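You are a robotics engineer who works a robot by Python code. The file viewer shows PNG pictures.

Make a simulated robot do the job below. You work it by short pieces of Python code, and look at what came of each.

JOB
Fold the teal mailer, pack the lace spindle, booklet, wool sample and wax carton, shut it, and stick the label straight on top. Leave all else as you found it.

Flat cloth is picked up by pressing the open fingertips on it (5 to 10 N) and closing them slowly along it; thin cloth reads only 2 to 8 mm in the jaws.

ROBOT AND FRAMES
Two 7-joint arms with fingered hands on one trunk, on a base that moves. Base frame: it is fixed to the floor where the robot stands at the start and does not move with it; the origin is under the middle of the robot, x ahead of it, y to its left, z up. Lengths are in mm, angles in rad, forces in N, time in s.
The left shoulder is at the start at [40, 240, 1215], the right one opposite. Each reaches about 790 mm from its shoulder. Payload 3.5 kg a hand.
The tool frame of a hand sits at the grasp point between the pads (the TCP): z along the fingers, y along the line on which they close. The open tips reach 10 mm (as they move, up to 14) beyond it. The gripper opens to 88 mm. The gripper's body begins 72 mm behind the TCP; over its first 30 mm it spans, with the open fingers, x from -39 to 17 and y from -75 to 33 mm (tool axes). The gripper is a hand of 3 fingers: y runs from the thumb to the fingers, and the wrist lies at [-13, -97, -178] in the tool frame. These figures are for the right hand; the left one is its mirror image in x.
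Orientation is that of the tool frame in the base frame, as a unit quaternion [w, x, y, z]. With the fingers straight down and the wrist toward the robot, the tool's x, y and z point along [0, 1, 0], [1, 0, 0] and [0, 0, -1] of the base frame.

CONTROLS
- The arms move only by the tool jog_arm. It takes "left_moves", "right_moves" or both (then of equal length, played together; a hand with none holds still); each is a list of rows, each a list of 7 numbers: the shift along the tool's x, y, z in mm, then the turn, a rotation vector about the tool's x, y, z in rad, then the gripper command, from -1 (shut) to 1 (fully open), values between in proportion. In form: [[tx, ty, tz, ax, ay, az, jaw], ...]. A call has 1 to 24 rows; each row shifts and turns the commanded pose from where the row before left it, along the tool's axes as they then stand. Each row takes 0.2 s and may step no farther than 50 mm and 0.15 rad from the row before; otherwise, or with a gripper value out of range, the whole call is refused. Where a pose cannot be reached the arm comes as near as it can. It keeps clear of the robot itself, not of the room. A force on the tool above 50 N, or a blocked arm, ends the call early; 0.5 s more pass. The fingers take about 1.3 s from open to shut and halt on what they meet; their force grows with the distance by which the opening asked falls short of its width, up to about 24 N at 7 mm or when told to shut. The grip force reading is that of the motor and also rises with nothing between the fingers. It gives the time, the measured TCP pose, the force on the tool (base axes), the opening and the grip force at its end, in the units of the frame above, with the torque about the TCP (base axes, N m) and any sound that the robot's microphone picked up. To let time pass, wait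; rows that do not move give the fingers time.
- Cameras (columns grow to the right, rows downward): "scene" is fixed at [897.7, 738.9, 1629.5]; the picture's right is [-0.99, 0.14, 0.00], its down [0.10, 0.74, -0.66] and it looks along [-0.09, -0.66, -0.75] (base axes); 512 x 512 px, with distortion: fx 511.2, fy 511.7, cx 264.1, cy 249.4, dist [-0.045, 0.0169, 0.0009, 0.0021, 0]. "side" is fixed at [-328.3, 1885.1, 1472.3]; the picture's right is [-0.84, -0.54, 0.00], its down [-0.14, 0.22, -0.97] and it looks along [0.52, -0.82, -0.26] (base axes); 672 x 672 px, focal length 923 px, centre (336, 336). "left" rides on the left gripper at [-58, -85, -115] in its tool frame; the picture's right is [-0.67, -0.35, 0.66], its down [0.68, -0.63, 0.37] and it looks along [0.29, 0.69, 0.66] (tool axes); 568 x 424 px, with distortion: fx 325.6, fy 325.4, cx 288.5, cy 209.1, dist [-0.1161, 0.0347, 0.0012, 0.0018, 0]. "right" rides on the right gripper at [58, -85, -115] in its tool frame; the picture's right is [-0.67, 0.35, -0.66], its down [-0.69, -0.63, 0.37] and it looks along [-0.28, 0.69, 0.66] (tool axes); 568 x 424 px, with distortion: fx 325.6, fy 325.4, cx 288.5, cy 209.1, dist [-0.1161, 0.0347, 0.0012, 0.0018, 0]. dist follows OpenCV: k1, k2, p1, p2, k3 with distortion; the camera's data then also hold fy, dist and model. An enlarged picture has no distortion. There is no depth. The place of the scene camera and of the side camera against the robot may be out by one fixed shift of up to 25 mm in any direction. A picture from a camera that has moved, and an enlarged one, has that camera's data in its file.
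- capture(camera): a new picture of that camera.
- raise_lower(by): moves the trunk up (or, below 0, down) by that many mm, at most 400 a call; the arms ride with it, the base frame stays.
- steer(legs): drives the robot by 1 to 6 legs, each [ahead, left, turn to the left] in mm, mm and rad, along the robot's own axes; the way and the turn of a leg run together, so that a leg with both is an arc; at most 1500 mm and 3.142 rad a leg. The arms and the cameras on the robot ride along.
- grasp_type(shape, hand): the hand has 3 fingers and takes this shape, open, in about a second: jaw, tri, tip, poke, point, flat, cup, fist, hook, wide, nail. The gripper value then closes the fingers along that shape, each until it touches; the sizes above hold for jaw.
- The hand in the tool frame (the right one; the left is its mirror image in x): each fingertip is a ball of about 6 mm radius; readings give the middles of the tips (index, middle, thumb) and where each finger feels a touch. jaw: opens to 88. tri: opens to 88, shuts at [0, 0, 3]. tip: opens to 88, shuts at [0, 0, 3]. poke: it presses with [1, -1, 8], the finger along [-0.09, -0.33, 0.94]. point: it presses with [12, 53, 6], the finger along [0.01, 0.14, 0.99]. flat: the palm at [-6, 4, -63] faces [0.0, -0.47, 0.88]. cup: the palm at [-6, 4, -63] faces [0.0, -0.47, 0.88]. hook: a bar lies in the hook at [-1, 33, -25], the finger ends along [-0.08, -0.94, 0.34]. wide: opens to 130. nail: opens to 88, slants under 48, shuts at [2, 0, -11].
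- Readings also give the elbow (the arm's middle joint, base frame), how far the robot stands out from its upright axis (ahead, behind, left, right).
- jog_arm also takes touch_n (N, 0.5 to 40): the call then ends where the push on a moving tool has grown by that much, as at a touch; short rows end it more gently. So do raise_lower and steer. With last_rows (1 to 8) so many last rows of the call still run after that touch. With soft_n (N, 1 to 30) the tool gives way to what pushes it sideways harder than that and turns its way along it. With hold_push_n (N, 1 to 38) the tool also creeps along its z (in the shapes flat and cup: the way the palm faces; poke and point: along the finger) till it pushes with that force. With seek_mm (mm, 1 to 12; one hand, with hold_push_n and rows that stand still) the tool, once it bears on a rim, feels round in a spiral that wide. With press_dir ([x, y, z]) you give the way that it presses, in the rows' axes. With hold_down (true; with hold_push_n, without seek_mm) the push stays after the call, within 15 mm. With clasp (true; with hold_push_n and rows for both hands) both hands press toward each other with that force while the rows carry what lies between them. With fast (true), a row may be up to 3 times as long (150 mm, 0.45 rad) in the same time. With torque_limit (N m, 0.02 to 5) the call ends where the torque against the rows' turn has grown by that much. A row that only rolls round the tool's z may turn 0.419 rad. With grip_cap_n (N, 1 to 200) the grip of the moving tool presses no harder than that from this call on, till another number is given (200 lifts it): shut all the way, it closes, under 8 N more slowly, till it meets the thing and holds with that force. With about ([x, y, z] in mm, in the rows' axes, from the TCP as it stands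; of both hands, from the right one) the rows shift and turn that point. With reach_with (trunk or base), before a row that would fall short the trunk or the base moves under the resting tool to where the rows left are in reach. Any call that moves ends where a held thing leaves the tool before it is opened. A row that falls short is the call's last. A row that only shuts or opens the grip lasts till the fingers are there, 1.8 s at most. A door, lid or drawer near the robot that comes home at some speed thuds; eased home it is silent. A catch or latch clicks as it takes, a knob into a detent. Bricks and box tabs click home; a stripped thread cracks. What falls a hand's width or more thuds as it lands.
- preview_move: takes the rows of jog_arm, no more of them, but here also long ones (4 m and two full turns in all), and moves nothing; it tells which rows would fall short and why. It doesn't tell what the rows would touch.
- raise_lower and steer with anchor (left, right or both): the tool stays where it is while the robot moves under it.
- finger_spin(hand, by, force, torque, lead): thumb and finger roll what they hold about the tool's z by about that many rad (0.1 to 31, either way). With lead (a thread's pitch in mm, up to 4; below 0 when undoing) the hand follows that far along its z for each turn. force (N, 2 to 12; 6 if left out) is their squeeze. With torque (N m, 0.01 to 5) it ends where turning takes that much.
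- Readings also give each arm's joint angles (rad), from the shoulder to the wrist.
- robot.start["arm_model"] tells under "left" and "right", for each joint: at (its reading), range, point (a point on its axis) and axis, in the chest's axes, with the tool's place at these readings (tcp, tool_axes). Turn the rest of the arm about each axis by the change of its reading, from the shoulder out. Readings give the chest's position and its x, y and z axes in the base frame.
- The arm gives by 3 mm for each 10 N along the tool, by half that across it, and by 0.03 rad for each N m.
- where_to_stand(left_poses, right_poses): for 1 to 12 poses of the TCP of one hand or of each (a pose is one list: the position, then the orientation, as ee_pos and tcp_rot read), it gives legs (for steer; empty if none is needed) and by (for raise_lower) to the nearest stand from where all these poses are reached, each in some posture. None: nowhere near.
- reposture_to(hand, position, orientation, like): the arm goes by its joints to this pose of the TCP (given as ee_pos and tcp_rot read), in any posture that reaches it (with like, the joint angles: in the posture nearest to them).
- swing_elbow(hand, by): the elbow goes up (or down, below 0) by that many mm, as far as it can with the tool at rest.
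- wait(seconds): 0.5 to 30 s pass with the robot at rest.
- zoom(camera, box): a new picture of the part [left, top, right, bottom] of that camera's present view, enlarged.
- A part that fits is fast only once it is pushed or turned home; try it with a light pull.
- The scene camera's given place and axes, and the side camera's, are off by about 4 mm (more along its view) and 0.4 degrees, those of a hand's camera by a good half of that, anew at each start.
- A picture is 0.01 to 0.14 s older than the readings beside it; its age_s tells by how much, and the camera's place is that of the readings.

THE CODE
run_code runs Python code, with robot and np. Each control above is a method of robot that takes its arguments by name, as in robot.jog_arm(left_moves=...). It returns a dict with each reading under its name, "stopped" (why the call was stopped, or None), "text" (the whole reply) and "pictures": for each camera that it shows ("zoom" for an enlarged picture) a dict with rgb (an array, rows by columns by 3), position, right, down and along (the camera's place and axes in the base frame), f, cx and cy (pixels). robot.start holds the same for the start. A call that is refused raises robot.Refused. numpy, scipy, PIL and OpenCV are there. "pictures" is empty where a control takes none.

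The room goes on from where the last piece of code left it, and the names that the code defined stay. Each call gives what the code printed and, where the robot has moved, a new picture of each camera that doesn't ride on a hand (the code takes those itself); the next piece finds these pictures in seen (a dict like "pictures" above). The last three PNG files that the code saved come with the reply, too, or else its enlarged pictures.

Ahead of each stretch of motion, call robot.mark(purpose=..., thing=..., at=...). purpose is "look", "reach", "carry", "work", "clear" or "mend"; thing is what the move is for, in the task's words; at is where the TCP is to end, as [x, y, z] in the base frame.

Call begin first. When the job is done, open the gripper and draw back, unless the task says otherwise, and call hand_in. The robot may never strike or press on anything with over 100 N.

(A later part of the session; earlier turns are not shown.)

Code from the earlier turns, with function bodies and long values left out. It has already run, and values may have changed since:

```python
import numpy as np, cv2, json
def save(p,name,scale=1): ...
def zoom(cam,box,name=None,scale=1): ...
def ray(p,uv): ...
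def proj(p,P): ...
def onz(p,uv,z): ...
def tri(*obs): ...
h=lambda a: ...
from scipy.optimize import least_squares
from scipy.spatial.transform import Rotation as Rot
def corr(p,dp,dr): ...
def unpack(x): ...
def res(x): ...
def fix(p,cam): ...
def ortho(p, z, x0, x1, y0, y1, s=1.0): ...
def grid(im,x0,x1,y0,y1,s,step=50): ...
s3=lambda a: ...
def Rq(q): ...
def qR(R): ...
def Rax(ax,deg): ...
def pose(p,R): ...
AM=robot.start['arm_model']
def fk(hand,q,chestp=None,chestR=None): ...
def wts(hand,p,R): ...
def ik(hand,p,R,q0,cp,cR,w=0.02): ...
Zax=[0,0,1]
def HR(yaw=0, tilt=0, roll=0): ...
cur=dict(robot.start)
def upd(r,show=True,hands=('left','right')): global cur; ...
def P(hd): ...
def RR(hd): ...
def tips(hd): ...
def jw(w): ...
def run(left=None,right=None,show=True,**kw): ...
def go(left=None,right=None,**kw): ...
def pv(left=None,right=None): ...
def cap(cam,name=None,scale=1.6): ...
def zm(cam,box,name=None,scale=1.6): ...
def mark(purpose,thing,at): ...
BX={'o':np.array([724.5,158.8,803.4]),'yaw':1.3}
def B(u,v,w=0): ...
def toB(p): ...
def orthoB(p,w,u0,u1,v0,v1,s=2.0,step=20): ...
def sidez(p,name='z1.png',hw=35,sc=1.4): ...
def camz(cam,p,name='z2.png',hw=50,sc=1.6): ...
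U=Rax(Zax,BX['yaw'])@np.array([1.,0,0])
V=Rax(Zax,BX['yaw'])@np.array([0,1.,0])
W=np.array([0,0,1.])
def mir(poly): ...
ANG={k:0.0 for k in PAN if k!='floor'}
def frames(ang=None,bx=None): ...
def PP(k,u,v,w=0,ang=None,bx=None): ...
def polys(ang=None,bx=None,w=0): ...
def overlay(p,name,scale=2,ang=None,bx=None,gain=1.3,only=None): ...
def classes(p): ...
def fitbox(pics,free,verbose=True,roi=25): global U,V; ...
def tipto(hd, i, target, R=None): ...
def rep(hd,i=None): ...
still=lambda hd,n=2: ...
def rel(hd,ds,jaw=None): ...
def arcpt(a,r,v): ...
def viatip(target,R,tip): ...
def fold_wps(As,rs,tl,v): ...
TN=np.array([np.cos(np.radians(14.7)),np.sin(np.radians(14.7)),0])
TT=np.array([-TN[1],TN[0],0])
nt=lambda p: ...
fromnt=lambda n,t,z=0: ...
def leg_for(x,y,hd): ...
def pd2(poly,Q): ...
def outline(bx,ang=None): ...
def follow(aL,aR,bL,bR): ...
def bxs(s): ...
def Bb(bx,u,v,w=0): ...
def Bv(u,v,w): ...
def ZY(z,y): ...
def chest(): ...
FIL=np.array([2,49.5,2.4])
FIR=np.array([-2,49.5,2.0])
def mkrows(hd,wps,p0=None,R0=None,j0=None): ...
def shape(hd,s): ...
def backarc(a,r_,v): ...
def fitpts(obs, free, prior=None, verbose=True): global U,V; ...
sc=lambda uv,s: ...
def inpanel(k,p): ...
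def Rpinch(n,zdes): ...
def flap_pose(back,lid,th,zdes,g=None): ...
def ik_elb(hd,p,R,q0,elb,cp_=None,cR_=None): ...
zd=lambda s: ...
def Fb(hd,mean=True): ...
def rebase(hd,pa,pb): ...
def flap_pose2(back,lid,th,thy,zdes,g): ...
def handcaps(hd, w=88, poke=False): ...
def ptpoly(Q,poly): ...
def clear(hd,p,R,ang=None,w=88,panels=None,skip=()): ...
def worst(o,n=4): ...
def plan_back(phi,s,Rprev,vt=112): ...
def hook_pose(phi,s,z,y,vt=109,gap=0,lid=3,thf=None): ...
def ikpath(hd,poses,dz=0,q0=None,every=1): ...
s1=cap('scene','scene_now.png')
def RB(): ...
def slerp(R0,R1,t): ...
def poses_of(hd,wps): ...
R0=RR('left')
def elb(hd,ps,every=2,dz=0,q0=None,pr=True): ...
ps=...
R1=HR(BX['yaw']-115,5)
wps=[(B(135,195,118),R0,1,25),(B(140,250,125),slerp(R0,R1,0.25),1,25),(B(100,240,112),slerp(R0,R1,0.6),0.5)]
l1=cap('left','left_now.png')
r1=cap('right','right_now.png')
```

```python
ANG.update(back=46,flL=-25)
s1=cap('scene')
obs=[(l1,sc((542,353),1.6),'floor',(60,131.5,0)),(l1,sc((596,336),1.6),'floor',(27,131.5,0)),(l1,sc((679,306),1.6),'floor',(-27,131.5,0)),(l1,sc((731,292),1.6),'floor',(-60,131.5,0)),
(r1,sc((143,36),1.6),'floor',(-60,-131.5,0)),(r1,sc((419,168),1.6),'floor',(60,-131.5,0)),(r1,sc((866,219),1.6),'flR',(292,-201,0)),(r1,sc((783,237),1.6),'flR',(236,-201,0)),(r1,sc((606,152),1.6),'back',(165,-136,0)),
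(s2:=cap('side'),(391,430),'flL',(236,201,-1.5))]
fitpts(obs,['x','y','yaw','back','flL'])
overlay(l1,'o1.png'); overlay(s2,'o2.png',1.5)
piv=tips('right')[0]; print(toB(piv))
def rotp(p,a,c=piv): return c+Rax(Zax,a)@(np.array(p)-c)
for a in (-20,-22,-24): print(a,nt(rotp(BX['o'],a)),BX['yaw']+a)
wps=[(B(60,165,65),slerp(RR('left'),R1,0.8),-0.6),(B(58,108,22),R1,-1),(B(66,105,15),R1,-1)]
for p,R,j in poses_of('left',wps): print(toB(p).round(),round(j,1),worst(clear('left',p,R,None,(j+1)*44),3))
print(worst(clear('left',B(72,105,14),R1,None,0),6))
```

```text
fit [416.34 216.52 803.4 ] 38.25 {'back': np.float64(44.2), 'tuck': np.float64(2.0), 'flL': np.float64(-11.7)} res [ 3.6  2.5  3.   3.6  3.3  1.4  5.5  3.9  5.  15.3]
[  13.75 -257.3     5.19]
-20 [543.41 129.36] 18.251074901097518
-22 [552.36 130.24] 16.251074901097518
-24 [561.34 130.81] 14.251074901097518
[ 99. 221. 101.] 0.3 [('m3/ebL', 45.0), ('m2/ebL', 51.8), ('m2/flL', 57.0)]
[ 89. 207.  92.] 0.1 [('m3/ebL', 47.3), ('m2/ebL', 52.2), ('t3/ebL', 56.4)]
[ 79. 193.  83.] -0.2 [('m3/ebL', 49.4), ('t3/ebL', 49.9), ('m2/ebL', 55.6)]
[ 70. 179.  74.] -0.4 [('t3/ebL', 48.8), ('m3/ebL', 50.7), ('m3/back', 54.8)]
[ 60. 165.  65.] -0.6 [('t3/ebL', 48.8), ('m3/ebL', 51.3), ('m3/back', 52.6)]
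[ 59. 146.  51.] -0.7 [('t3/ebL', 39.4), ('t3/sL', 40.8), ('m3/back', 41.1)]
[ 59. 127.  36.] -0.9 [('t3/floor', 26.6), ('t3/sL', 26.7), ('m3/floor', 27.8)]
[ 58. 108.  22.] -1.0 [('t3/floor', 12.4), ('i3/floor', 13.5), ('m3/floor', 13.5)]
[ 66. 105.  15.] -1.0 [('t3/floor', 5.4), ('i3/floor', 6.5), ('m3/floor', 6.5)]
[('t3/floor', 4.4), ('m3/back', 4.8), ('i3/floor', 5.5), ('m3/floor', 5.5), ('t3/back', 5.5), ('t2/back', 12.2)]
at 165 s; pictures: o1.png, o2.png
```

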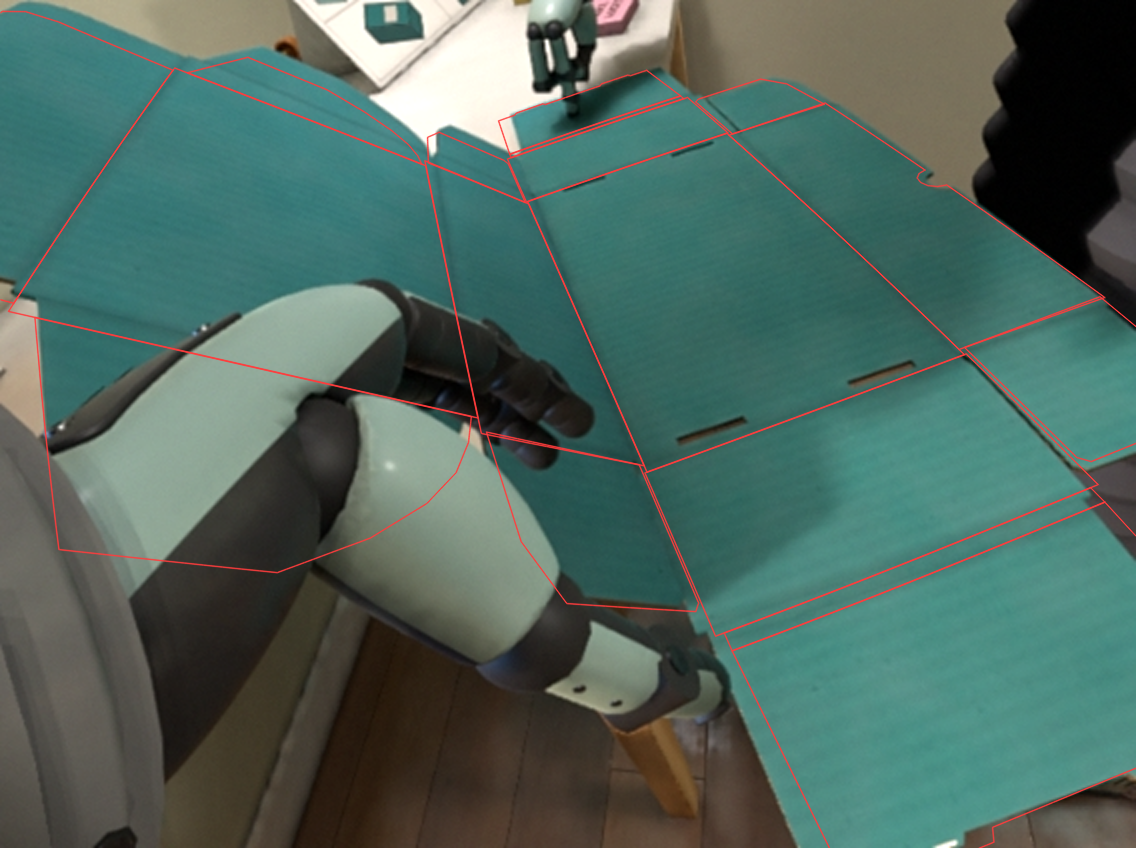

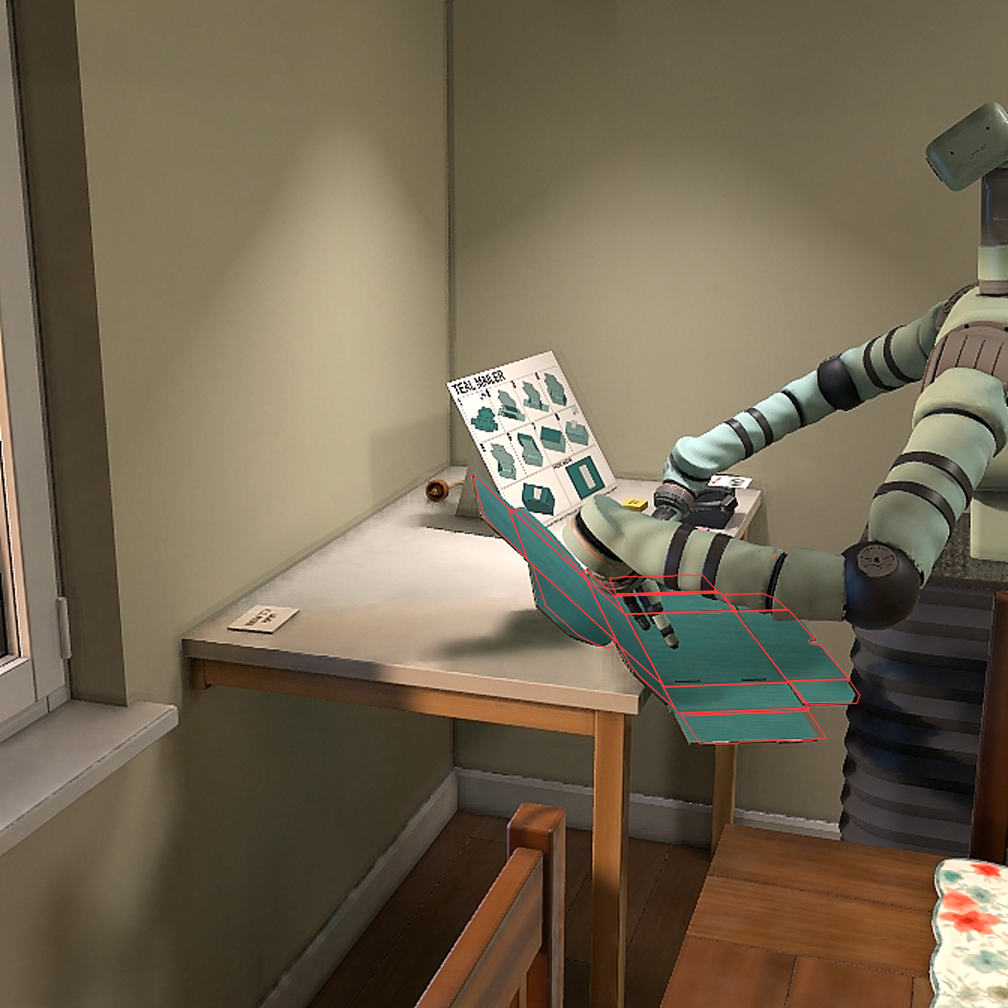

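```python
def setB(o,yaw):
    global U,V
    BX['o']=np.array(o,float); BX['yaw']=float(yaw); U=Rax(Zax,yaw)@np.array([1.,0,0]); V=Rax(Zax,yaw)@np.array([0,1.,0])
setB([417.95,218.86,803.4],36.31); ANG.update(back=46,flL=-17)
c=B(80,105,14)
wps=[(B(60,165,65),slerp(RR('left'),R1,0.8),-0.6),(B(58,108,22),R1,-1,30),(B(68,105,14),R1,-1),(c,R1,-1)]+[(rotp(c,-a),R1,-1) for a in np.arange(2.5,22.6,2.5)]
ps=poses_of('left',wps); elb('left',ps,4); print(len(ps))
mark('mend','teal mailer',wps[-1][0])
r=go(left=wps)
setB(rotp(BX['o'],-22.5),36.31-22.5)
l1=cap('left'); r1=cap('right'); s1=cap('scene'); s2=cap('side')
overlay(s1,'o1.png'); overlay(l1,'o2.png'); overlay(r1,'o3.png')
```

```text
[ 90. 223. 101.] err 0.0 0.0 [ 0.23  0.86  0.    1.61  2.33 -2.03 -0.06] elb n,t,z 215 492 1026 sw 449
[ 60. 165.  65.] err 0.0 0.0 [ 0.18  0.64  0.    1.79  2.09 -2.06 -0.41] elb n,t,z 202 443 977 sw 413
[ 68. 105.  14.] err 0.0 0.0 [ 0.26  0.43 -0.05  1.64  1.84 -2.01 -0.65] elb n,t,z 222 384 949 sw 442
[127.  94.  14.] err 0.0 0.0 [ 0.44  0.42 -0.03  1.37  1.83 -2.02 -0.75] elb n,t,z 276 373 969 sw 492
[186.  70.  14.] err 0.0 0.0 [ 0.68  0.39 -0.01  0.98  1.76 -1.96 -0.93] elb n,t,z 340 349 1006 sw 546
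[214.  54.  14.] err 0.0 0.0 [ 0.84  0.38 -0.01  0.69  1.7  -1.88 -1.09] elb n,t,z 376 331 1039 sw 572
19
t 169.4 stopped: None
 left pos [557.3, 389.8, 816.3] F [-2.3, -1.8, 1.9] T [0.0, -0.02, 0.02] w 0.1 g 23.4
 right pos [586.5, 22.2, 811.5] F [1.8, 3.3, 13.7] T [0.17, 0.03, -0.03] w 0.2 g 0.0
  right_still pressing with: 14
  right_touch: [[2.9, 8.3, 9.0], None, None]
  left joints allow a turn about the tool's z of: [0.175, -2.618]
at 169 s; pictures: scene, side, o1.png, o2.png, o3.png
```

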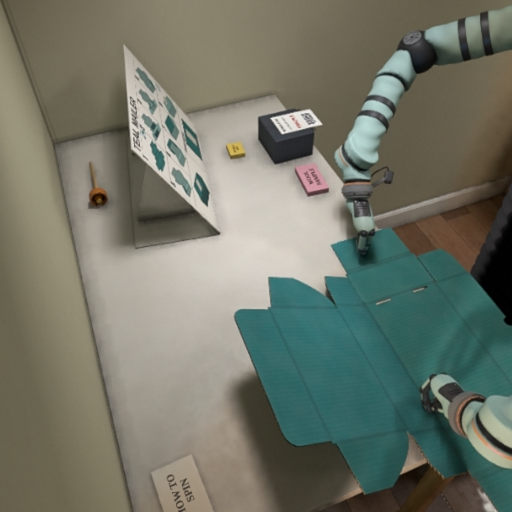

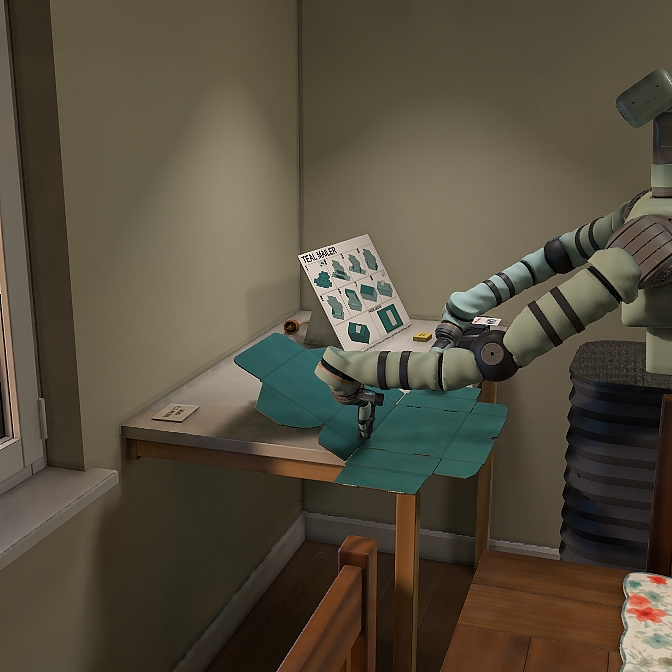

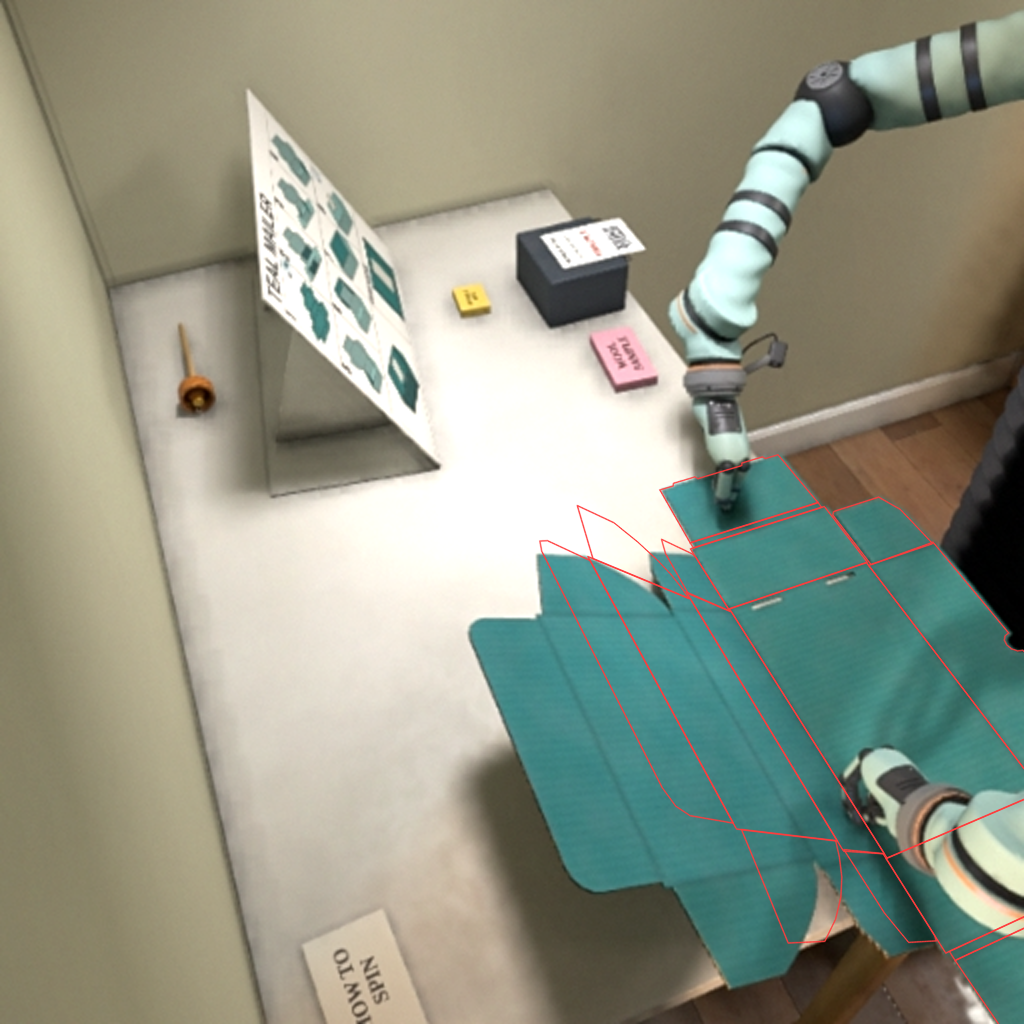

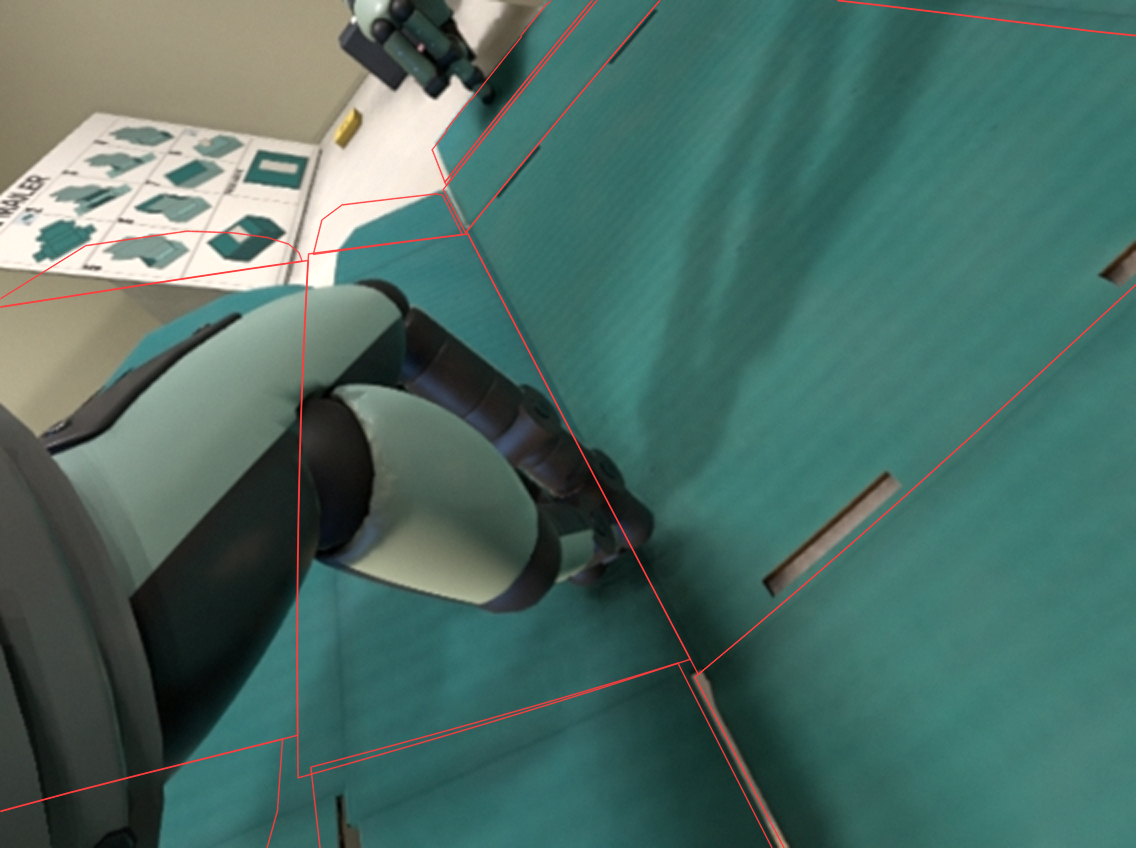

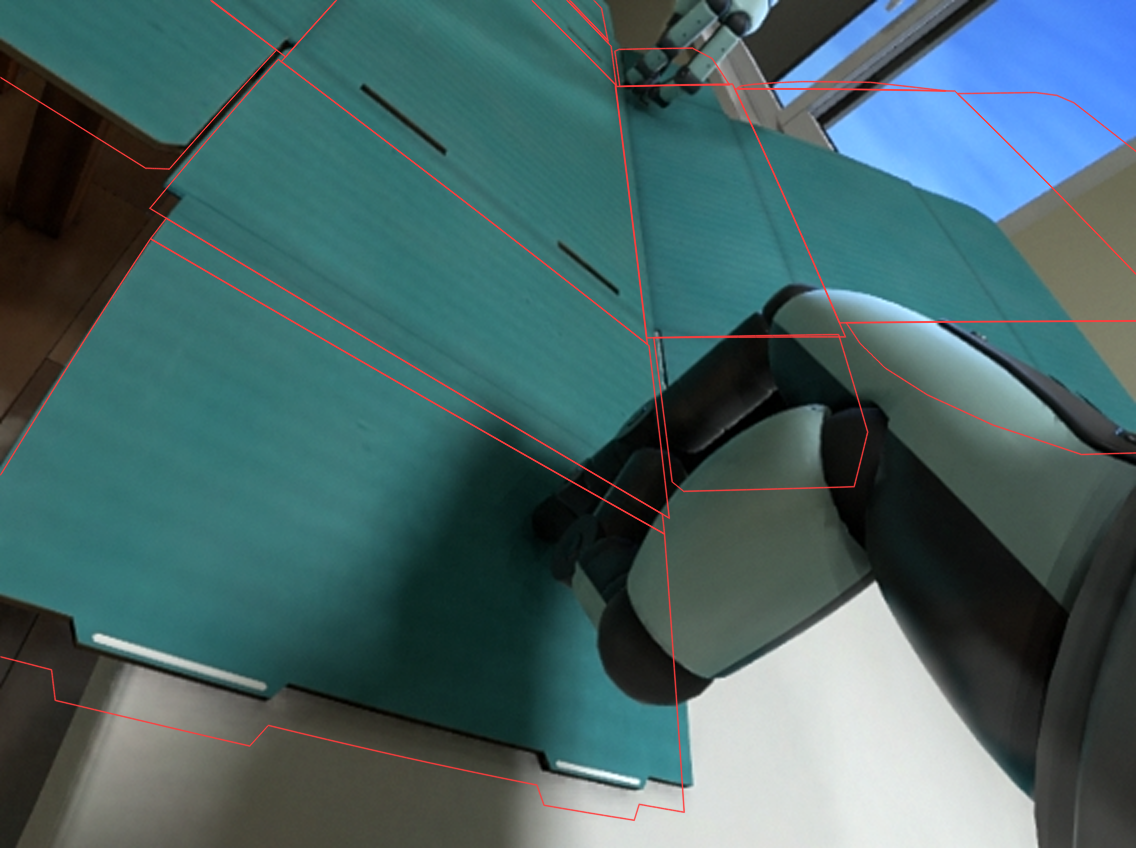

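```python
ANG['back']=30
obs=[(l1,sc((768,589),2),'floor',(60,131.5,0)),(l1,sc((894,479),2),'floor',(27,131.5,0)),(l1,sc((1108,280),2),'floor',(-27,131.5,0)),
(r1,sc((362,87),2),'floor',(-60,-131.5,0)),(r1,sc((446,152),2),'floor',(-27,-131.5,0)),(r1,sc((559,243),2),'floor',(27,-131.5,0)),(r1,sc((618,292),2),'floor',(60,-131.5,0)),(r1,sc((692,784),2),'iR',(75.5,-309.5,0)),
(s1,sc((538,555),2),'flR',(292,-201,0)),(s1,sc((728,987),2),'flL',(292,201,0)),(s1,sc((672,885),2),'lid',(318,127,0))]
fitpts(obs,['x','y','yaw','back','flL'])
print(nt(BX['o']),toB(tips('right')[0]))
overlay(s1,'o1.png')
def tuckpt(th,r,v,off=0,lag=0):
    a=dict(ANG); a.update(back=th,lid=-lag,tuck=0)
    return PP('tuck',81.5+r,v,-3-off,ang=a)
for th in (46,90,120,150,165): print(th,tuckpt(th,320,0).round(),nt(tuckpt(th,320,0)))
print(FIL,FIR)
```

```text
fit [504.56 271.68 803.4 ] 13.69 {'back': np.float64(28.1), 'tuck': np.float64(2.0), 'flL': np.float64(-21.0)} res [2.4 3.3 2.3 3.2 3.7 3.3 3.  3.3 0.7 3.7 4.1]
[556.98 134.75] [  21.6  -257.21    4.65]
46 [ 801.  344. 1031.] [861.8  129.39]
90 [ 585.  291. 1122.] [639.97 133.29]
120 [ 430.  253. 1080.] [479.79 136.11]
150 [315. 226. 963.] [362.13 138.18]
165 [284. 218. 886.] [329.81 138.75]
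[ 2.  49.5  2.4] [-2.  49.5  2. ]
at 169 s; pictures: o1.png
```

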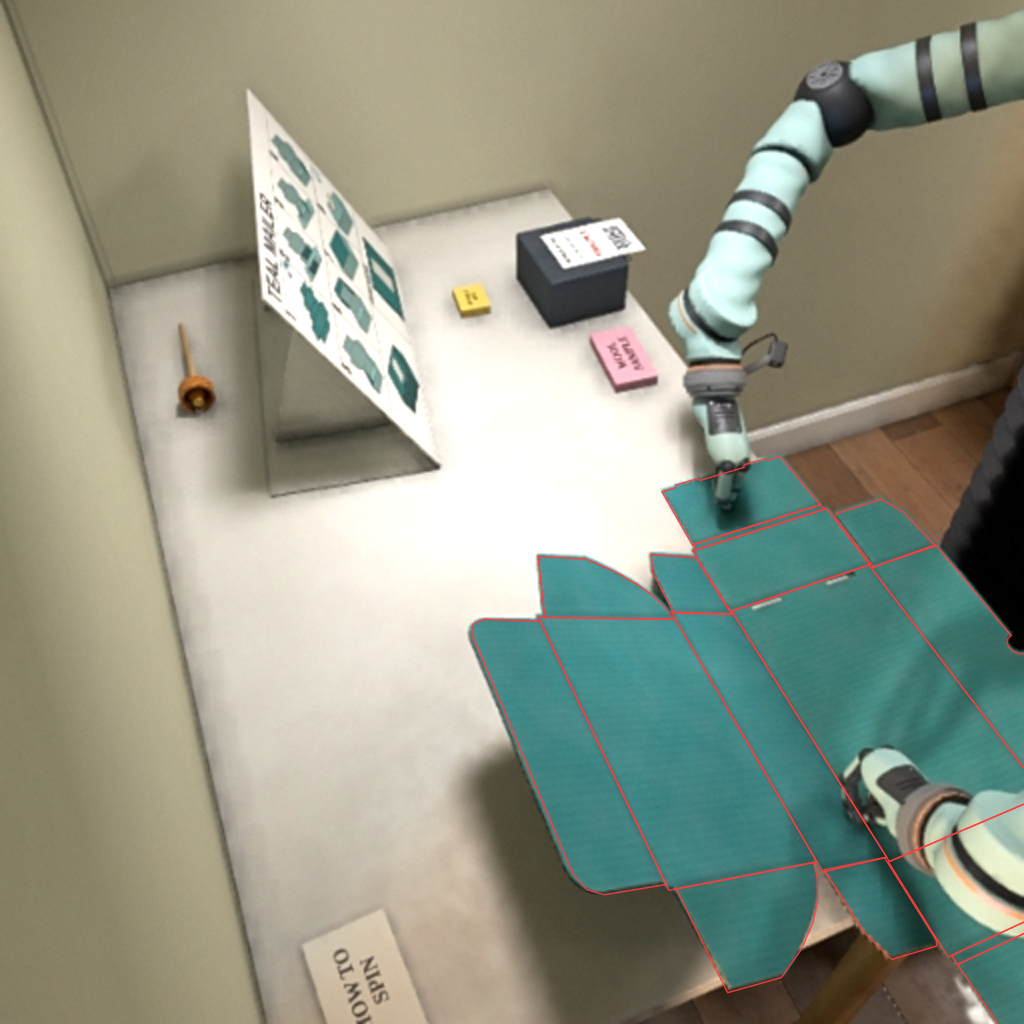

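```python
print([(n,a,b,r) for n,a,b,r in handcaps('left',88)])
ANG.update(back=46)
def tophook(th,tau,v,psi=0,r=300,dy=0):
    R=HR(BX['yaw']+psi,tau)
    lag=np.interp(th,[46,90,116,170],[0,3,6,6])
    if th<88:
        return tuckpt(th,320,v,0,lag)-R@np.array([2,44-dy,-20.]),R
    return tuckpt(th,r,v,6,lag)-R@FIL,R
KF2=[(46,20,10,0,0),(58,16,8,0,0),(70,12,5,0,0),(80,8,0,0,0),(90,3,-5,0,298),(100,-2,-10,0,296),(110,-7,-15,0,293),(120,-12,-20,0,290),(130,-17,-25,0,285),(140,-22,-30,0,278),(150,-26,-35,0,270),(158,-30,-38,0,265),(168,-32,-40,0,262)]
TH2=[tophook(*k) for k in KF2]
for k,(p,R) in zip(KF2,TH2):
    a=dict(ANG); a.update(back=k[0],lid=-np.interp(k[0],[46,90,116,170],[0,3,6,6]),tuck=0)
    print(k[0],toB(p).round(),worst(clear('left',p,R,a),5), worst(clear('right',P('right'),RR('right'),a,0,panels=['flR','ebR','tuck','lid']),1))
pre=[(B(62,98,70),slerp(RR('left'),TH2[0][1],0.2),-0.5),(B(140,60,195),slerp(RR('left'),TH2[0][1],0.65),0.5),(B(235,20,265),TH2[0][1],1)]
hk=tophook(46,20,10,0,0,dy=20)[0]
wps=pre+[(hk+[0,0,45],None,1),(hk,None,1)]+[(p,R,1) for p,R in TH2]
ps=poses_of('left',wps); o=elb('left',ps,2); print(len(ps))
```

```text
[('i1', array([ -8.,  27., -70.]), array([ -7.,  47., -38.]), 8), ('i2', array([ -7.,  47., -38.]), array([ -6.,  52., -16.]), 7), ('i3', array([ -6.,  52., -16.]), array([-5., 49.,  2.]), 6), ('m1', array([ 16.,  27., -70.]), array([ 13.,  50., -36.]), 8), ('m2', array([ 13.,  50., -36.]), array([ 11.,  53., -15.]), 7), ('m3', array([ 11.,  53., -15.]), array([ 9., 50.,  3.]), 6), ('t1', array([ -0., -35., -75.]), array([ -0., -41., -43.]), 12), ('t2', array([ -0., -41., -43.]), array([ -0., -46., -17.]), 8), ('t3', array([ -0., -46., -17.]), array([ -0., -50.,   1.]), 6), ('p1', array([ -5.,  18., -80.]), array([  -0.,  -50.,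 -115.]), 15), ('p2', array([ 18.,  18., -80.]), array([  22.,  -50., -115.]), 15), ('ring', array([  13.,  -72., -150.]), array([  13.,  -97., -178.]), 46), ('cam', array([ -58.,  -85., -115.]), array([ -66.,  -95., -128.]), 22)]
46 [270.   8. 194.] [('i2/tuck', -1.2), ('m2/tuck', 0.2), ('i3/tuck', 2.7), ('m3/tuck', 4.1), ('m1/tuck', 6.6)] [('m2/ebR', 55.2)]
58 [218.   6. 236.] [('i2/tuck', -0.9), ('m2/tuck', 0.5), ('i3/tuck', 2.8), ('m3/tuck', 4.2), ('m1/tuck', 6.9)] [('m2/ebR', 54.1)]
70 [160.   3. 268.] [('i2/tuck', -0.5), ('m2/tuck', 0.8), ('i3/tuck', 2.9), ('m3/tuck', 4.3), ('m1/tuck', 7.3)] [('m1/ebR', 51.0)]
80 [107.  -2. 286.] [('i2/tuck', -0.3), ('m2/tuck', 1.0), ('i3/tuck', 2.9), ('m3/tuck', 4.2), ('m1/tuck', 7.7)] [('m1/ebR', 46.0)]
90 [ 51.  -7. 296.] [('i2/tuck', -1.8), ('m2/tuck', -0.6), ('i3/tuck', -0.5), ('m3/tuck', 0.6), ('m1/tuck', 7.2)] [('m1/ebR', 39.9)]
100 [  3. -12. 297.] [('i3/tuck', -0.4), ('m3/tuck', 0.4), ('i2/tuck', 3.4), ('m2/tuck', 4.8), ('m1/tuck', 9.7)] [('m1/ebR', 33.4)]
110 [-42. -17. 290.] [('i3/tuck', -0.3), ('m3/tuck', 0.2), ('i2/tuck', 8.1), ('m2/tuck', 8.7), ('i1/tuck', 13.6)] [('m1/ebR', 27.1)]
120 [-85. -22. 275.] [('i3/tuck', -0.2), ('m3/tuck', 0.1), ('i2/tuck', 11.8), ('m2/tuck', 12.1), ('i1/tuck', 20.0)] [('m1/ebR', 22.1)]
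130 [-125.  -27.  250.] [('m3/tuck', -0.2), ('i3/tuck', -0.0), ('m2/tuck', 14.7), ('i2/tuck', 14.9), ('i1/tuck', 27.8)] [('m1/ebR', 19.9)]
140 [-157.  -32.  218.] [('m3/tuck', -0.3), ('i3/tuck', 0.2), ('m2/tuck', 16.3), ('i2/tuck', 16.8), ('m3/lid', 27.0)] [('i1/ebR', 17.5)]
150 [-181.  -37.  180.] [('m3/tuck', -0.5), ('i3/tuck', 0.3), ('m2/tuck', 16.7), ('i2/tuck', 17.6), ('m3/lid', 19.3)] [('i1/ebR', 19.1)]
158 [-194.  -40.  148.] [('m3/tuck', -0.6), ('i3/tuck', 0.4), ('m3/lid', 14.6), ('i3/lid', 15.9), ('m2/tuck', 16.3)] [('i2/ebR', 21.8)]
168 [-208.  -42.  106.] [('m3/tuck', -0.7), ('i3/tuck', 0.5), ('m3/lid', 11.9), ('i3/lid', 13.0), ('m2/tuck', 15.0)] [('i2/ebR', 25.1)]
[ 73. 101.  32.] err 0.0 0.0 [ 0.72  0.38  0.03  0.96  1.7  -1.89 -0.88] elb n,t,z 350 345 1013 sw 547
[62. 98. 70.] err 0.0 0.0 [ 0.57  0.4   0.05  1.33  1.66 -1.82 -0.59] elb n,t,z 313 360 987 sw 498
[ 93.  83. 120.] err 0.0 0.0 [ 0.59  0.36  0.07  1.48  1.46 -1.69 -0.32] elb n,t,z 318 350 986 sw 473
[124.  68. 170.] err 0.0 0.0 [ 0.65  0.3   0.08  1.58  1.19 -1.61 -0.02] elb n,t,z 332 329 991 sw 455
[164.  50. 212.] err 0.0 0.0 [ 0.76  0.23  0.06  1.56  0.86 -1.55  0.26] elb n,t,z 356 297 1007 sw 458
[211.  30. 247.] err 0.0 0.0 [ 0.92  0.15  0.03  1.4   0.52 -1.48  0.54] elb n,t,z 386 261 1040 sw 486
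[262.  14. 255.] err 0.0 0.0 [ 1.1   0.14 -0.01  1.07  0.32 -1.29  0.68] elb n,t,z 414 240 1086 sw 534
[289.   8. 223.] err 0.0 0.0 [ 1.18  0.15 -0.06  0.8   0.25 -1.05  0.66] elb n,t,z 424 234 1109 sw 564
[270.   8. 194.] err 0.0 0.0 [ 1.06  0.13 -0.08  0.93  0.23 -1.08  0.68] elb n,t,z 408 240 1075 sw 550
[218.   6. 236.] err 0.0 0.0 [ 0.98  0.07  0.02  1.29  0.34 -1.5   0.71] elb n,t,z 391 231 1051 sw 504
[160.   3. 268.] err 0.0 0.0 [ 0.94 -0.05  0.1   1.57  0.41 -1.87  0.76] elb n,t,z 375 204 1037 sw 457
[107.  -2. 286.] err 0.0 0.0 [ 0.93 -0.19  0.18  1.76  0.44 -2.18  0.79] elb n,t,z 358 167 1033 sw 419
[ 51.  -7. 296.] err 0.0 0.0 [ 0.94 -0.37  0.26  1.93  0.42 -2.46  0.81] elb n,t,z 335 120 1039 sw 383
[  3. -12. 297.] err 5.4 1.7 [ 0.88 -0.38  0.16  2.04  0.72 -2.84  1.14] elb n,t,z 323 119 1028 sw 356
[-42. -17. 290.] err 24.4 8.6 [ 0.7  -0.38 -0.02  2.18  0.71 -2.84  1.19] elb n,t,z 292 127 997 sw 322
[-85. -22. 275.] err 36.0 13.5 [ 0.5  -0.38 -0.19  2.32  0.69 -2.84  1.24] elb n,t,z 249 134 970 sw 288
[-125.  -27.  250.] err 40.7 15.5 [ 0.29 -0.38 -0.35  2.42  0.66 -2.84  1.27] elb n,t,z 200 140 950 sw 262
[-157.  -32.  218.] err 39.5 15.0 [ 0.12 -0.38 -0.46  2.45  0.65 -2.84  1.3 ] elb n,t,z 157 144 941 sw 253
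[-181.  -37.  180.] err 32.4 12.3 [-0.   -0.38 -0.51  2.43  0.66 -2.84  1.32] elb n,t,z 126 146 939 sw 258
[-201.  -41.  127.] err 21.2 8.0 [-0.09 -0.38 -0.48  2.35  0.72 -2.84  1.35] elb n,t,z 106 148 939 sw 281
[-208.  -42.  106.] err 15.0 5.6 [-0.11 -0.38 -0.46  2.31  0.73 -2.84  1.35] elb n,t,z 102 148 939 sw 291
40
at 169 s; pictures: none, as the robot has not moved
```

```python
import time
def optpose(hd,q0,task,ang,w=88,skip=(),marg=12,jm=0.25,wq=0.6,panels=None,extra=None,dz=0,chair=True):
    # joint-space search: task(p,R)->residuals in mm
    cp_,cR_=chest(); cp_=cp_+[0,0,dz]; lo,hi=np.array(AM[hd]['range']).T
    angs=ang if isinstance(ang,list) else [ang]
    def f(q):
        p,R,pts=fk(hd,q,cp_,cR_); r=list(task(p,R))
        for a in angs:
            c=clear(hd,p,R,a,w,panels)
            r+=[0.7*max(0,(skip[k] if k in skip else skip[k[0]] if k[0] in skip else marg)-v) for k,v in c.items()]
        r+=list(40*np.maximum(0,lo+jm-q))+list(40*np.maximum(0,q-hi+jm))+[40*max(0,0.75-q[3])]
        if hd=='left' and chair:
            e=pts[3]; r.append(0.3*max(0,min(200-e@TN,e@TT-355)))
        if extra: r+=list(extra(p,R,pts,q))
        return np.r_[r,wq*10*(q-q0)]
    s=least_squares(f,np.clip(q0,lo+0.03,hi-0.03),bounds=(lo+0.02,hi-0.02),max_nfev=40)
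    p,R,pts=fk(hd,s.x,cp_,cR_)
    return s.x,p,R,pts,s
def inP(k,X,ang): 
    R,t=frames(ang)[k]; return (X-t)@R
def band(x,a,b): return max(0,a-x)+max(0,x-b)
def bx_(R): return np.array([U,V,W])@R
t0=time.time()
q,_,_,_=ik('left',*tophook(46,20,50,-20),np.array([1.06,0.13,-0.08,0.93,0.23,-1.08,0.68]),*chest(),0.005)
TH3=[]
for th in (46,58,70,80,90,100,110,120,130,140,150,158,168):
    a=dict(ANG); a.update(back=th,lid=-np.interp(th,[46,90,116,170],[0,3,6,6]),tuck=0,flL=-30); b=dict(a); b['flL']=0
    def task(p,R):
        if th<75:
            x=inP('tuck',p+R@np.array([2,45,-20.]),a); return [x[0]-401.5,x[2]+3,band(x[1],0,75)]
        x=inP('tuck',p+R@FIL,a); return [x[2]+10,band(x[0],355,378),band(x[1],0,80)]
    q,p,R,pts,s=optpose('left',q,task,[a,b],skip={'i2':0,'i3':0,'m2':0,'m3':0,'i1':4,'m1':4},panels=['tuck','lid','flL'],marg=15)
    TH3.append((p,R)); x=inP('tuck',p+R@FIL,a)
    print(th,toB(p).round(),'tip',x.round(),'z',bx_(R)[:,2].round(2),'y',bx_(R)[:,1].round(2),q.round(2),'elb',nt(pts[3]).round(),round(pts[3][2]),worst(clear('left',p,R,a),2))
print(time.time()-t0)
```

```text
46 [269.  71. 196.] tip [397.  67. -24.] z [ 0.3  -0.34 -0.89] y [ 0.93 -0.1   0.35] [ 1.01  0.29  0.13  0.9   0.87 -1.01  0.16] elb [406. 295.] 1072 [('i2/tuck', -1.1), ('i3/tuck', 0.7)]
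58 [218.  44. 237.] tip [393.  34. -21.] z [ 0.2  -0.49 -0.85] y [ 0.92 -0.21  0.33] [ 0.92  0.29  0.16  1.18  1.12 -1.32  0.27] elb [391. 303.] 1050 [('i2/tuck', -1.1), ('i3/tuck', -0.1)]
70 [189. 106. 263.] tip [397.  71. -26.] z [ 0.6  -0.04 -0.8 ] y [ 0.53 -0.73  0.44] [ 0.75  0.33  0.19  1.53  1.13 -1.36 -0.5 ] elb [357. 332.] 1016 [('i2/tuck', -4.5), ('i3/tuck', -0.9)]
80 [128.  79. 268.] tip [381.  41. -10.] z [ 0.49 -0.24 -0.84] y [ 0.4  -0.79  0.46] [ 0.69  0.4   0.18  1.65  1.51 -1.57 -0.39] elb [343. 355.] 1010 [('i3/tuck', -7.2), ('m2/tuck', -6.0)]
90 [ 81.  92. 280.] tip [380.  49. -10.] z [ 0.48 -0.15 -0.87] y [ 0.35 -0.87  0.35] [ 0.63  0.54  0.12  1.84  1.62 -1.69 -0.27] elb [327. 395.] 1016 [('i3/tuck', -6.7), ('m2/tuck', -3.2)]
100 [ 51. 113. 264.] tip [358.  65. -16.] z [ 0.54 -0.1  -0.84] y [ 0.15 -0.96  0.22] [ 0.54  0.61  0.13  1.91  1.76 -1.75 -0.49] elb [304. 421.] 1013 [('i2/tuck', -7.8), ('i3/tuck', -6.8)]
110 [-13.  44. 264.] tip [377.   5. -13.] z [ 0.11 -0.48 -0.87] y [ 0.42 -0.77  0.47] [ 0.47  0.57  0.09  1.97  1.96 -1.66  0.06] elb [286. 415.] 996 [('i3/tuck', -2.3), ('i2/tuck', -0.6)]
120 [-21.  49. 249.] tip [355.  -0. -13.] z [ 0.17 -0.08 -0.98] y [-0.16 -0.99  0.05] [ 0.74  0.76 -0.21  1.87  2.21 -2.01 -0.22] elb [343. 436.] 1067 [('i3/tuck', -2.4), ('i2/tuck', -0.3)]
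130 [-61.  49. 225.] tip [355.  -0. -12.] z [-0.01 -0.07 -1.  ] y [-0.2  -0.98  0.07] [ 0.7   0.81 -0.29  1.88  2.36 -2.02 -0.16] elb [332. 448.] 1067 [('i3/tuck', -2.2), ('i2/tuck', 5.8)]
140 [-97.  49. 195.] tip [355.   0. -11.] z [-0.17 -0.02 -0.99] y [-0.24 -0.97  0.06] [ 0.67  0.83 -0.39  1.89  2.44 -2.04 -0.11] elb [324. 454.] 1064 [('i3/tuck', -1.3), ('m3/tuck', 5.8)]
150 [-127.   54.  160.] tip [355.   6. -10.] z [-0.28  0.05 -0.96] y [-0.27 -0.96  0.03] [ 0.62  0.84 -0.47  1.89  2.46 -2.07 -0.09] elb [313. 457.] 1055 [('i3/tuck', -0.4), ('m3/tuck', 2.9)]
158 [-149.   62.  131.] tip [358.  15. -10.] z [-0.34  0.1  -0.93] y [-0.29 -0.96  0.01] [ 0.57  0.84 -0.53  1.89  2.45 -2.09 -0.09] elb [300. 460.] 1046 [('i3/tuck', 0.7), ('m3/tuck', 1.1)]
168 [-171.   80.   92.] tip [364.  33. -10.] z [-0.37  0.18 -0.91] y [-0.33 -0.94 -0.06] [ 0.51  0.84 -0.58  1.88  2.39 -2.12 -0.12] elb [284. 463.] 1035 [('m3/tuck', -0.3), ('i3/tuck', 2.6)]
18.90772271156311
at 169 s; pictures: none, as the robot has not moved
```

```python
KZ=np.array([(46,.3,-.25,-.92,.92,-.25,.35),(70,.2,-.35,-.91,.75,-.55,.37),(90,.1,-.35,-.93,.45,-.82,.35),(110,0,-.25,-.97,.15,-.96,.25),(130,-.12,-.1,-.99,-.1,-.99,.1),(150,-.28,0,-.96,-.2,-.98,.05),(170,-.35,.05,-.93,-.25,-.96,.04)])
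lagf=lambda th:np.interp(th,[46,90,116,170],[0,3,6,6])
def stroke(th,back=0):
    k=[np.interp(th,KZ[:,0],KZ[:,i]) for i in range(1,7)]; R=ZY(RB()@k[:3],RB()@k[3:])
    a=dict(ANG); a.update(back=th,lid=-lagf(th),tuck=0)
    v=np.interp(th,[46,110,140,170],[62,62,50,50]); r=np.interp(th,[46,70,90,120,150],[312,305,296,288,280])
    nrm=-frames(a)['tuck'][0][:,2]
    p=tuckpt(th,r,v,50,lagf(th))-R@FIL
    for it in range(200):
        c=clear('left',p,R,a,panels=['tuck']); m=min(v_ for k_,v_ in c.items() if k_[0][0] in 'im')
        if m<0.2: break
        p=p-nrm*m*0.7
    return p+nrm*back,R,a
TH4={}
for th in (46,58,70,80,90,100,110,120,130,140,150,158,168):
    p,R,a=stroke(th); TH4[th]=(p,R); b=dict(a); b['flL']=-40;c=dict(a); c['flL']=10
    o=clear('left',p,R,b); o2=clear('left',p,R,c); o={k:min(v,o2[k]) for k,v in o.items() if k[0][0] not in 'im' or k[1]=='flL'}
    print(th,toB(p).round(),'tip',inP('tuck',p+R@FIL,a).round(),'thumb',inP('tuck',p+R@[0,-50,1],a).round(),worst(clear('left',p,R,a),2),worst(o,2))
Rh=TH4[46][1]; hk=TH4[46][0]+U*20
pre=[(B(62,98,70),slerp(RR('left'),Rh,0.2),-0.5),(B(140,85,195),slerp(RR('left'),Rh,0.65),0.5),(B(240,75,258),Rh,1)]
wps=pre+[(hk+[0,0,42],None,1),(hk,None,1)]+[(p,R,1) for p,R in TH4.values()]
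ps=poses_of('left',wps); o=elb('left',ps,3); print(len(ps))
for p,R,j in ps[:16]: print(toB(p).round(),worst(clear('left',p,R,None,(j+1)*44),2))
pv(left=wps);
```

```text
46 [289.  73. 172.] tip [394.  62. -53.] thumb [306.  85. -12.] [('t3/lid', -6.7), ('t2/lid', -5.7)] [('t3/lid', -6.7), ('t2/lid', -5.7)]
58 [231.  81. 226.] tip [390.  62. -33.] thumb [315. 101.  19.] [('i2/tuck', 0.1), ('i1/tuck', 1.9)] [('t3/lid', 13.4), ('t3/tuck', 15.6)]
70 [177.  88. 257.] tip [386.  62. -27.] thumb [325. 115.  30.] [('i2/tuck', 0.2), ('i1/tuck', 4.7)] [('t3/tuck', 24.0), ('t3/lid', 24.0)]
80 [133.  96. 272.] tip [382.  62. -25.] thumb [334. 131.  29.] [('i2/tuck', 0.2), ('i1/tuck', 4.5)] [('t3/tuck', 24.1), ('t3/lid', 24.6)]
90 [ 88. 102. 278.] tip [378.  62. -21.] thumb [341. 143.  23.] [('i2/tuck', 0.2), ('i3/tuck', 3.6)] [('t3/tuck', 24.8), ('t2/tuck', 25.5)]
100 [ 43. 107. 278.] tip [375.  62. -16.] thumb [350. 152.  19.] [('i2/tuck', 0.1), ('i3/tuck', 0.7)] [('t1/tuck', 25.5), ('t2/tuck', 26.3)]
110 [  5. 110. 271.] tip [372.  62. -16.] thumb [354. 157.   6.] [('i3/tuck', 0.1), ('i2/tuck', 3.2)] [('t2/tuck', 26.1), ('t1/tuck', 26.6)]
120 [-34. 107. 257.] tip [369.  58. -15.] thumb [357. 156.  -5.] [('i3/tuck', 0.1), ('i2/tuck', 6.7)] [('t2/tuck', 25.4), ('t3/tuck', 26.3)]
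130 [-71. 103. 234.] tip [367.  54. -14.] thumb [354. 153. -15.] [('i3/tuck', 0.1), ('i2/tuck', 10.0)] [('t3/tuck', 25.8), ('t2/tuck', 28.5)]
140 [-107.   99.  202.] tip [364.  50. -13.] thumb [350. 148. -18.] [('i3/tuck', 0.1), ('m3/tuck', 7.1)] [('t3/tuck', 23.1), ('t2/tuck', 29.0)]
150 [-136.   99.  163.] tip [361.  50. -11.] thumb [345. 148. -19.] [('i3/tuck', 0.1), ('m3/tuck', 3.7)] [('t3/tuck', 23.0), ('t3/lid', 25.8)]
158 [-156.   99.  130.] tip [361.  50. -10.] thumb [342. 147. -17.] [('i3/tuck', 0.1), ('m3/tuck', 1.4)] [('t3/tuck', 21.6), ('t3/lid', 23.1)]
168 [-173.   98.   86.] tip [362.  50. -10.] thumb [339. 147. -15.] [('m3/tuck', 0.1), ('i3/tuck', 1.8)] [('t3/flL', 20.1), ('t3/lid', 20.1)]
[ 71. 100.  41.] err 0.0 0.0 [ 0.7   0.39  0.03  1.01  1.74 -1.91 -0.82] elb n,t,z 346 349 1010 sw 541
[ 93.  93. 120.] err 0.0 0.0 [ 0.64  0.41  0.09  1.33  1.65 -1.76 -0.42] elb n,t,z 331 360 1001 sw 497
[140.  85. 195.] err 0.0 0.0 [ 0.73  0.39  0.12  1.43  1.42 -1.61 -0.08] elb n,t,z 351 349 1016 sw 481
[215.  78. 242.] err 0.0 0.0 [ 0.91  0.34  0.12  1.26  1.07 -1.39  0.15] elb n,t,z 390 320 1052 sw 508
[286.  73. 229.] err 0.0 0.0 [ 1.14  0.33  0.1   0.75  0.93 -1.03 -0.02] elb n,t,z 426 294 1112 sw 567
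[309.  73. 172.] err 6.0 1.1 [ 1.39  0.24  1.35  0.2   0.02 -0.72 -0.69] elb n,t,z 443 274 1163 sw 590
[251.  78. 208.] err 0.0 0.0 [ 1.41 -0.08  1.5   0.97  0.21 -1.4  -0.7 ] elb n,t,z 425 183 1141 sw 546
[177.  88. 257.] err 0.0 0.0 [ 1.56 -0.14  1.69  1.32  0.38 -2.03 -0.69] elb n,t,z 424 155 1174 sw 498
[111.  99. 275.] err 0.0 0.0 [ 1.73 -0.09  1.92  1.47  0.45 -2.57 -0.74] elb n,t,z 429 152 1222 sw 475
[ 43. 107. 278.] err 0.0 0.0 [ 1.93 -0.04  2.16  1.61  0.22 -2.84 -0.98] elb n,t,z 425 150 1279 sw 449
[-15. 108. 264.] err 0.0 0.0 [ 2.01 -0.05  2.25  1.73 -0.1  -2.84 -1.31] elb n,t,z 417 138 1297 sw 426
[-71. 103. 234.] err 0.0 0.0 [ 1.99 -0.19  2.24  1.86 -0.26 -2.84 -1.56] elb n,t,z 403 105 1276 sw 398
[-121.   99.  183.] err 0.0 0.0 [ 1.85 -0.33  2.21  1.94 -0.27 -2.84 -1.65] elb n,t,z 391 82 1225 sw 380
[-156.   99.  130.] err 0.0 0.0 [ 1.77 -0.38  2.29  1.95 -0.51 -2.55 -1.95] elb n,t,z 384 77 1196 sw 377
[-173.   98.   86.] err 0.0 0.0 [ 1.71 -0.38  2.37  1.9  -0.64 -2.34 -2.11] elb n,t,z 383 82 1178 sw 388
42
[ 71. 100.  41.] [('m3/back', 21.9), ('t3/back', 28.0)]
[62. 98. 70.] [('m3/back', 46.9), ('m2/back', 54.1)]
[78. 95. 95.] [('m3/back', 51.8), ('m3/lid', 52.0)]
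[ 93.  93. 120.] [('m3/lid', 56.2), ('m3/back', 61.9)]
[109.  90. 145.] [('m3/lid', 60.4), ('m2/lid', 68.3)]
[124.  88. 170.] [('m3/lid', 64.3), ('m2/lid', 72.9)]
[140.  85. 195.] [('m3/lid', 68.0), ('m3/tuck', 74.6)]
[165.  83. 211.] [('m3/tuck', 59.1), ('m3/lid', 59.1)]
[190.  80. 226.] [('m3/tuck', 49.1), ('i3/tuck', 56.5)]
[215.  78. 242.] [('m3/tuck', 39.4), ('i3/tuck', 46.1)]
[240.  75. 258.] [('m3/tuck', 35.9), ('i3/tuck', 40.4)]
[263.  74. 243.] [('m3/tuck', 21.0), ('i3/tuck', 22.2)]
[286.  73. 229.] [('t3/tuck', 23.4), ('i3/tuck', 23.7)]
[309.  73. 214.] [('t3/tuck', -3.6), ('t2/tuck', 7.8)]
[309.  73. 193.] [('t3/tuck', -6.5), ('t2/tuck', -6.2)]
[309.  73. 172.] [('t2/tuck', -8.5), ('t1/tuck', -4.6)]
42 rows: left hand would fall short: row 15, 16 (row 15: the arm is stretched; short by 11.0 mm and 0.0 rad; another posture of the arm reaches the last pose; with reach_with the robot looks for a place from which the rows are in reach)
left fingertips at the last pose, as now bent (base frame): [[608.0, 393.0, 1075.0], [618.0, 405.0, 1074.0], [614.0, 398.0, 1077.0]]
at 169 s; pictures: scene, side
```

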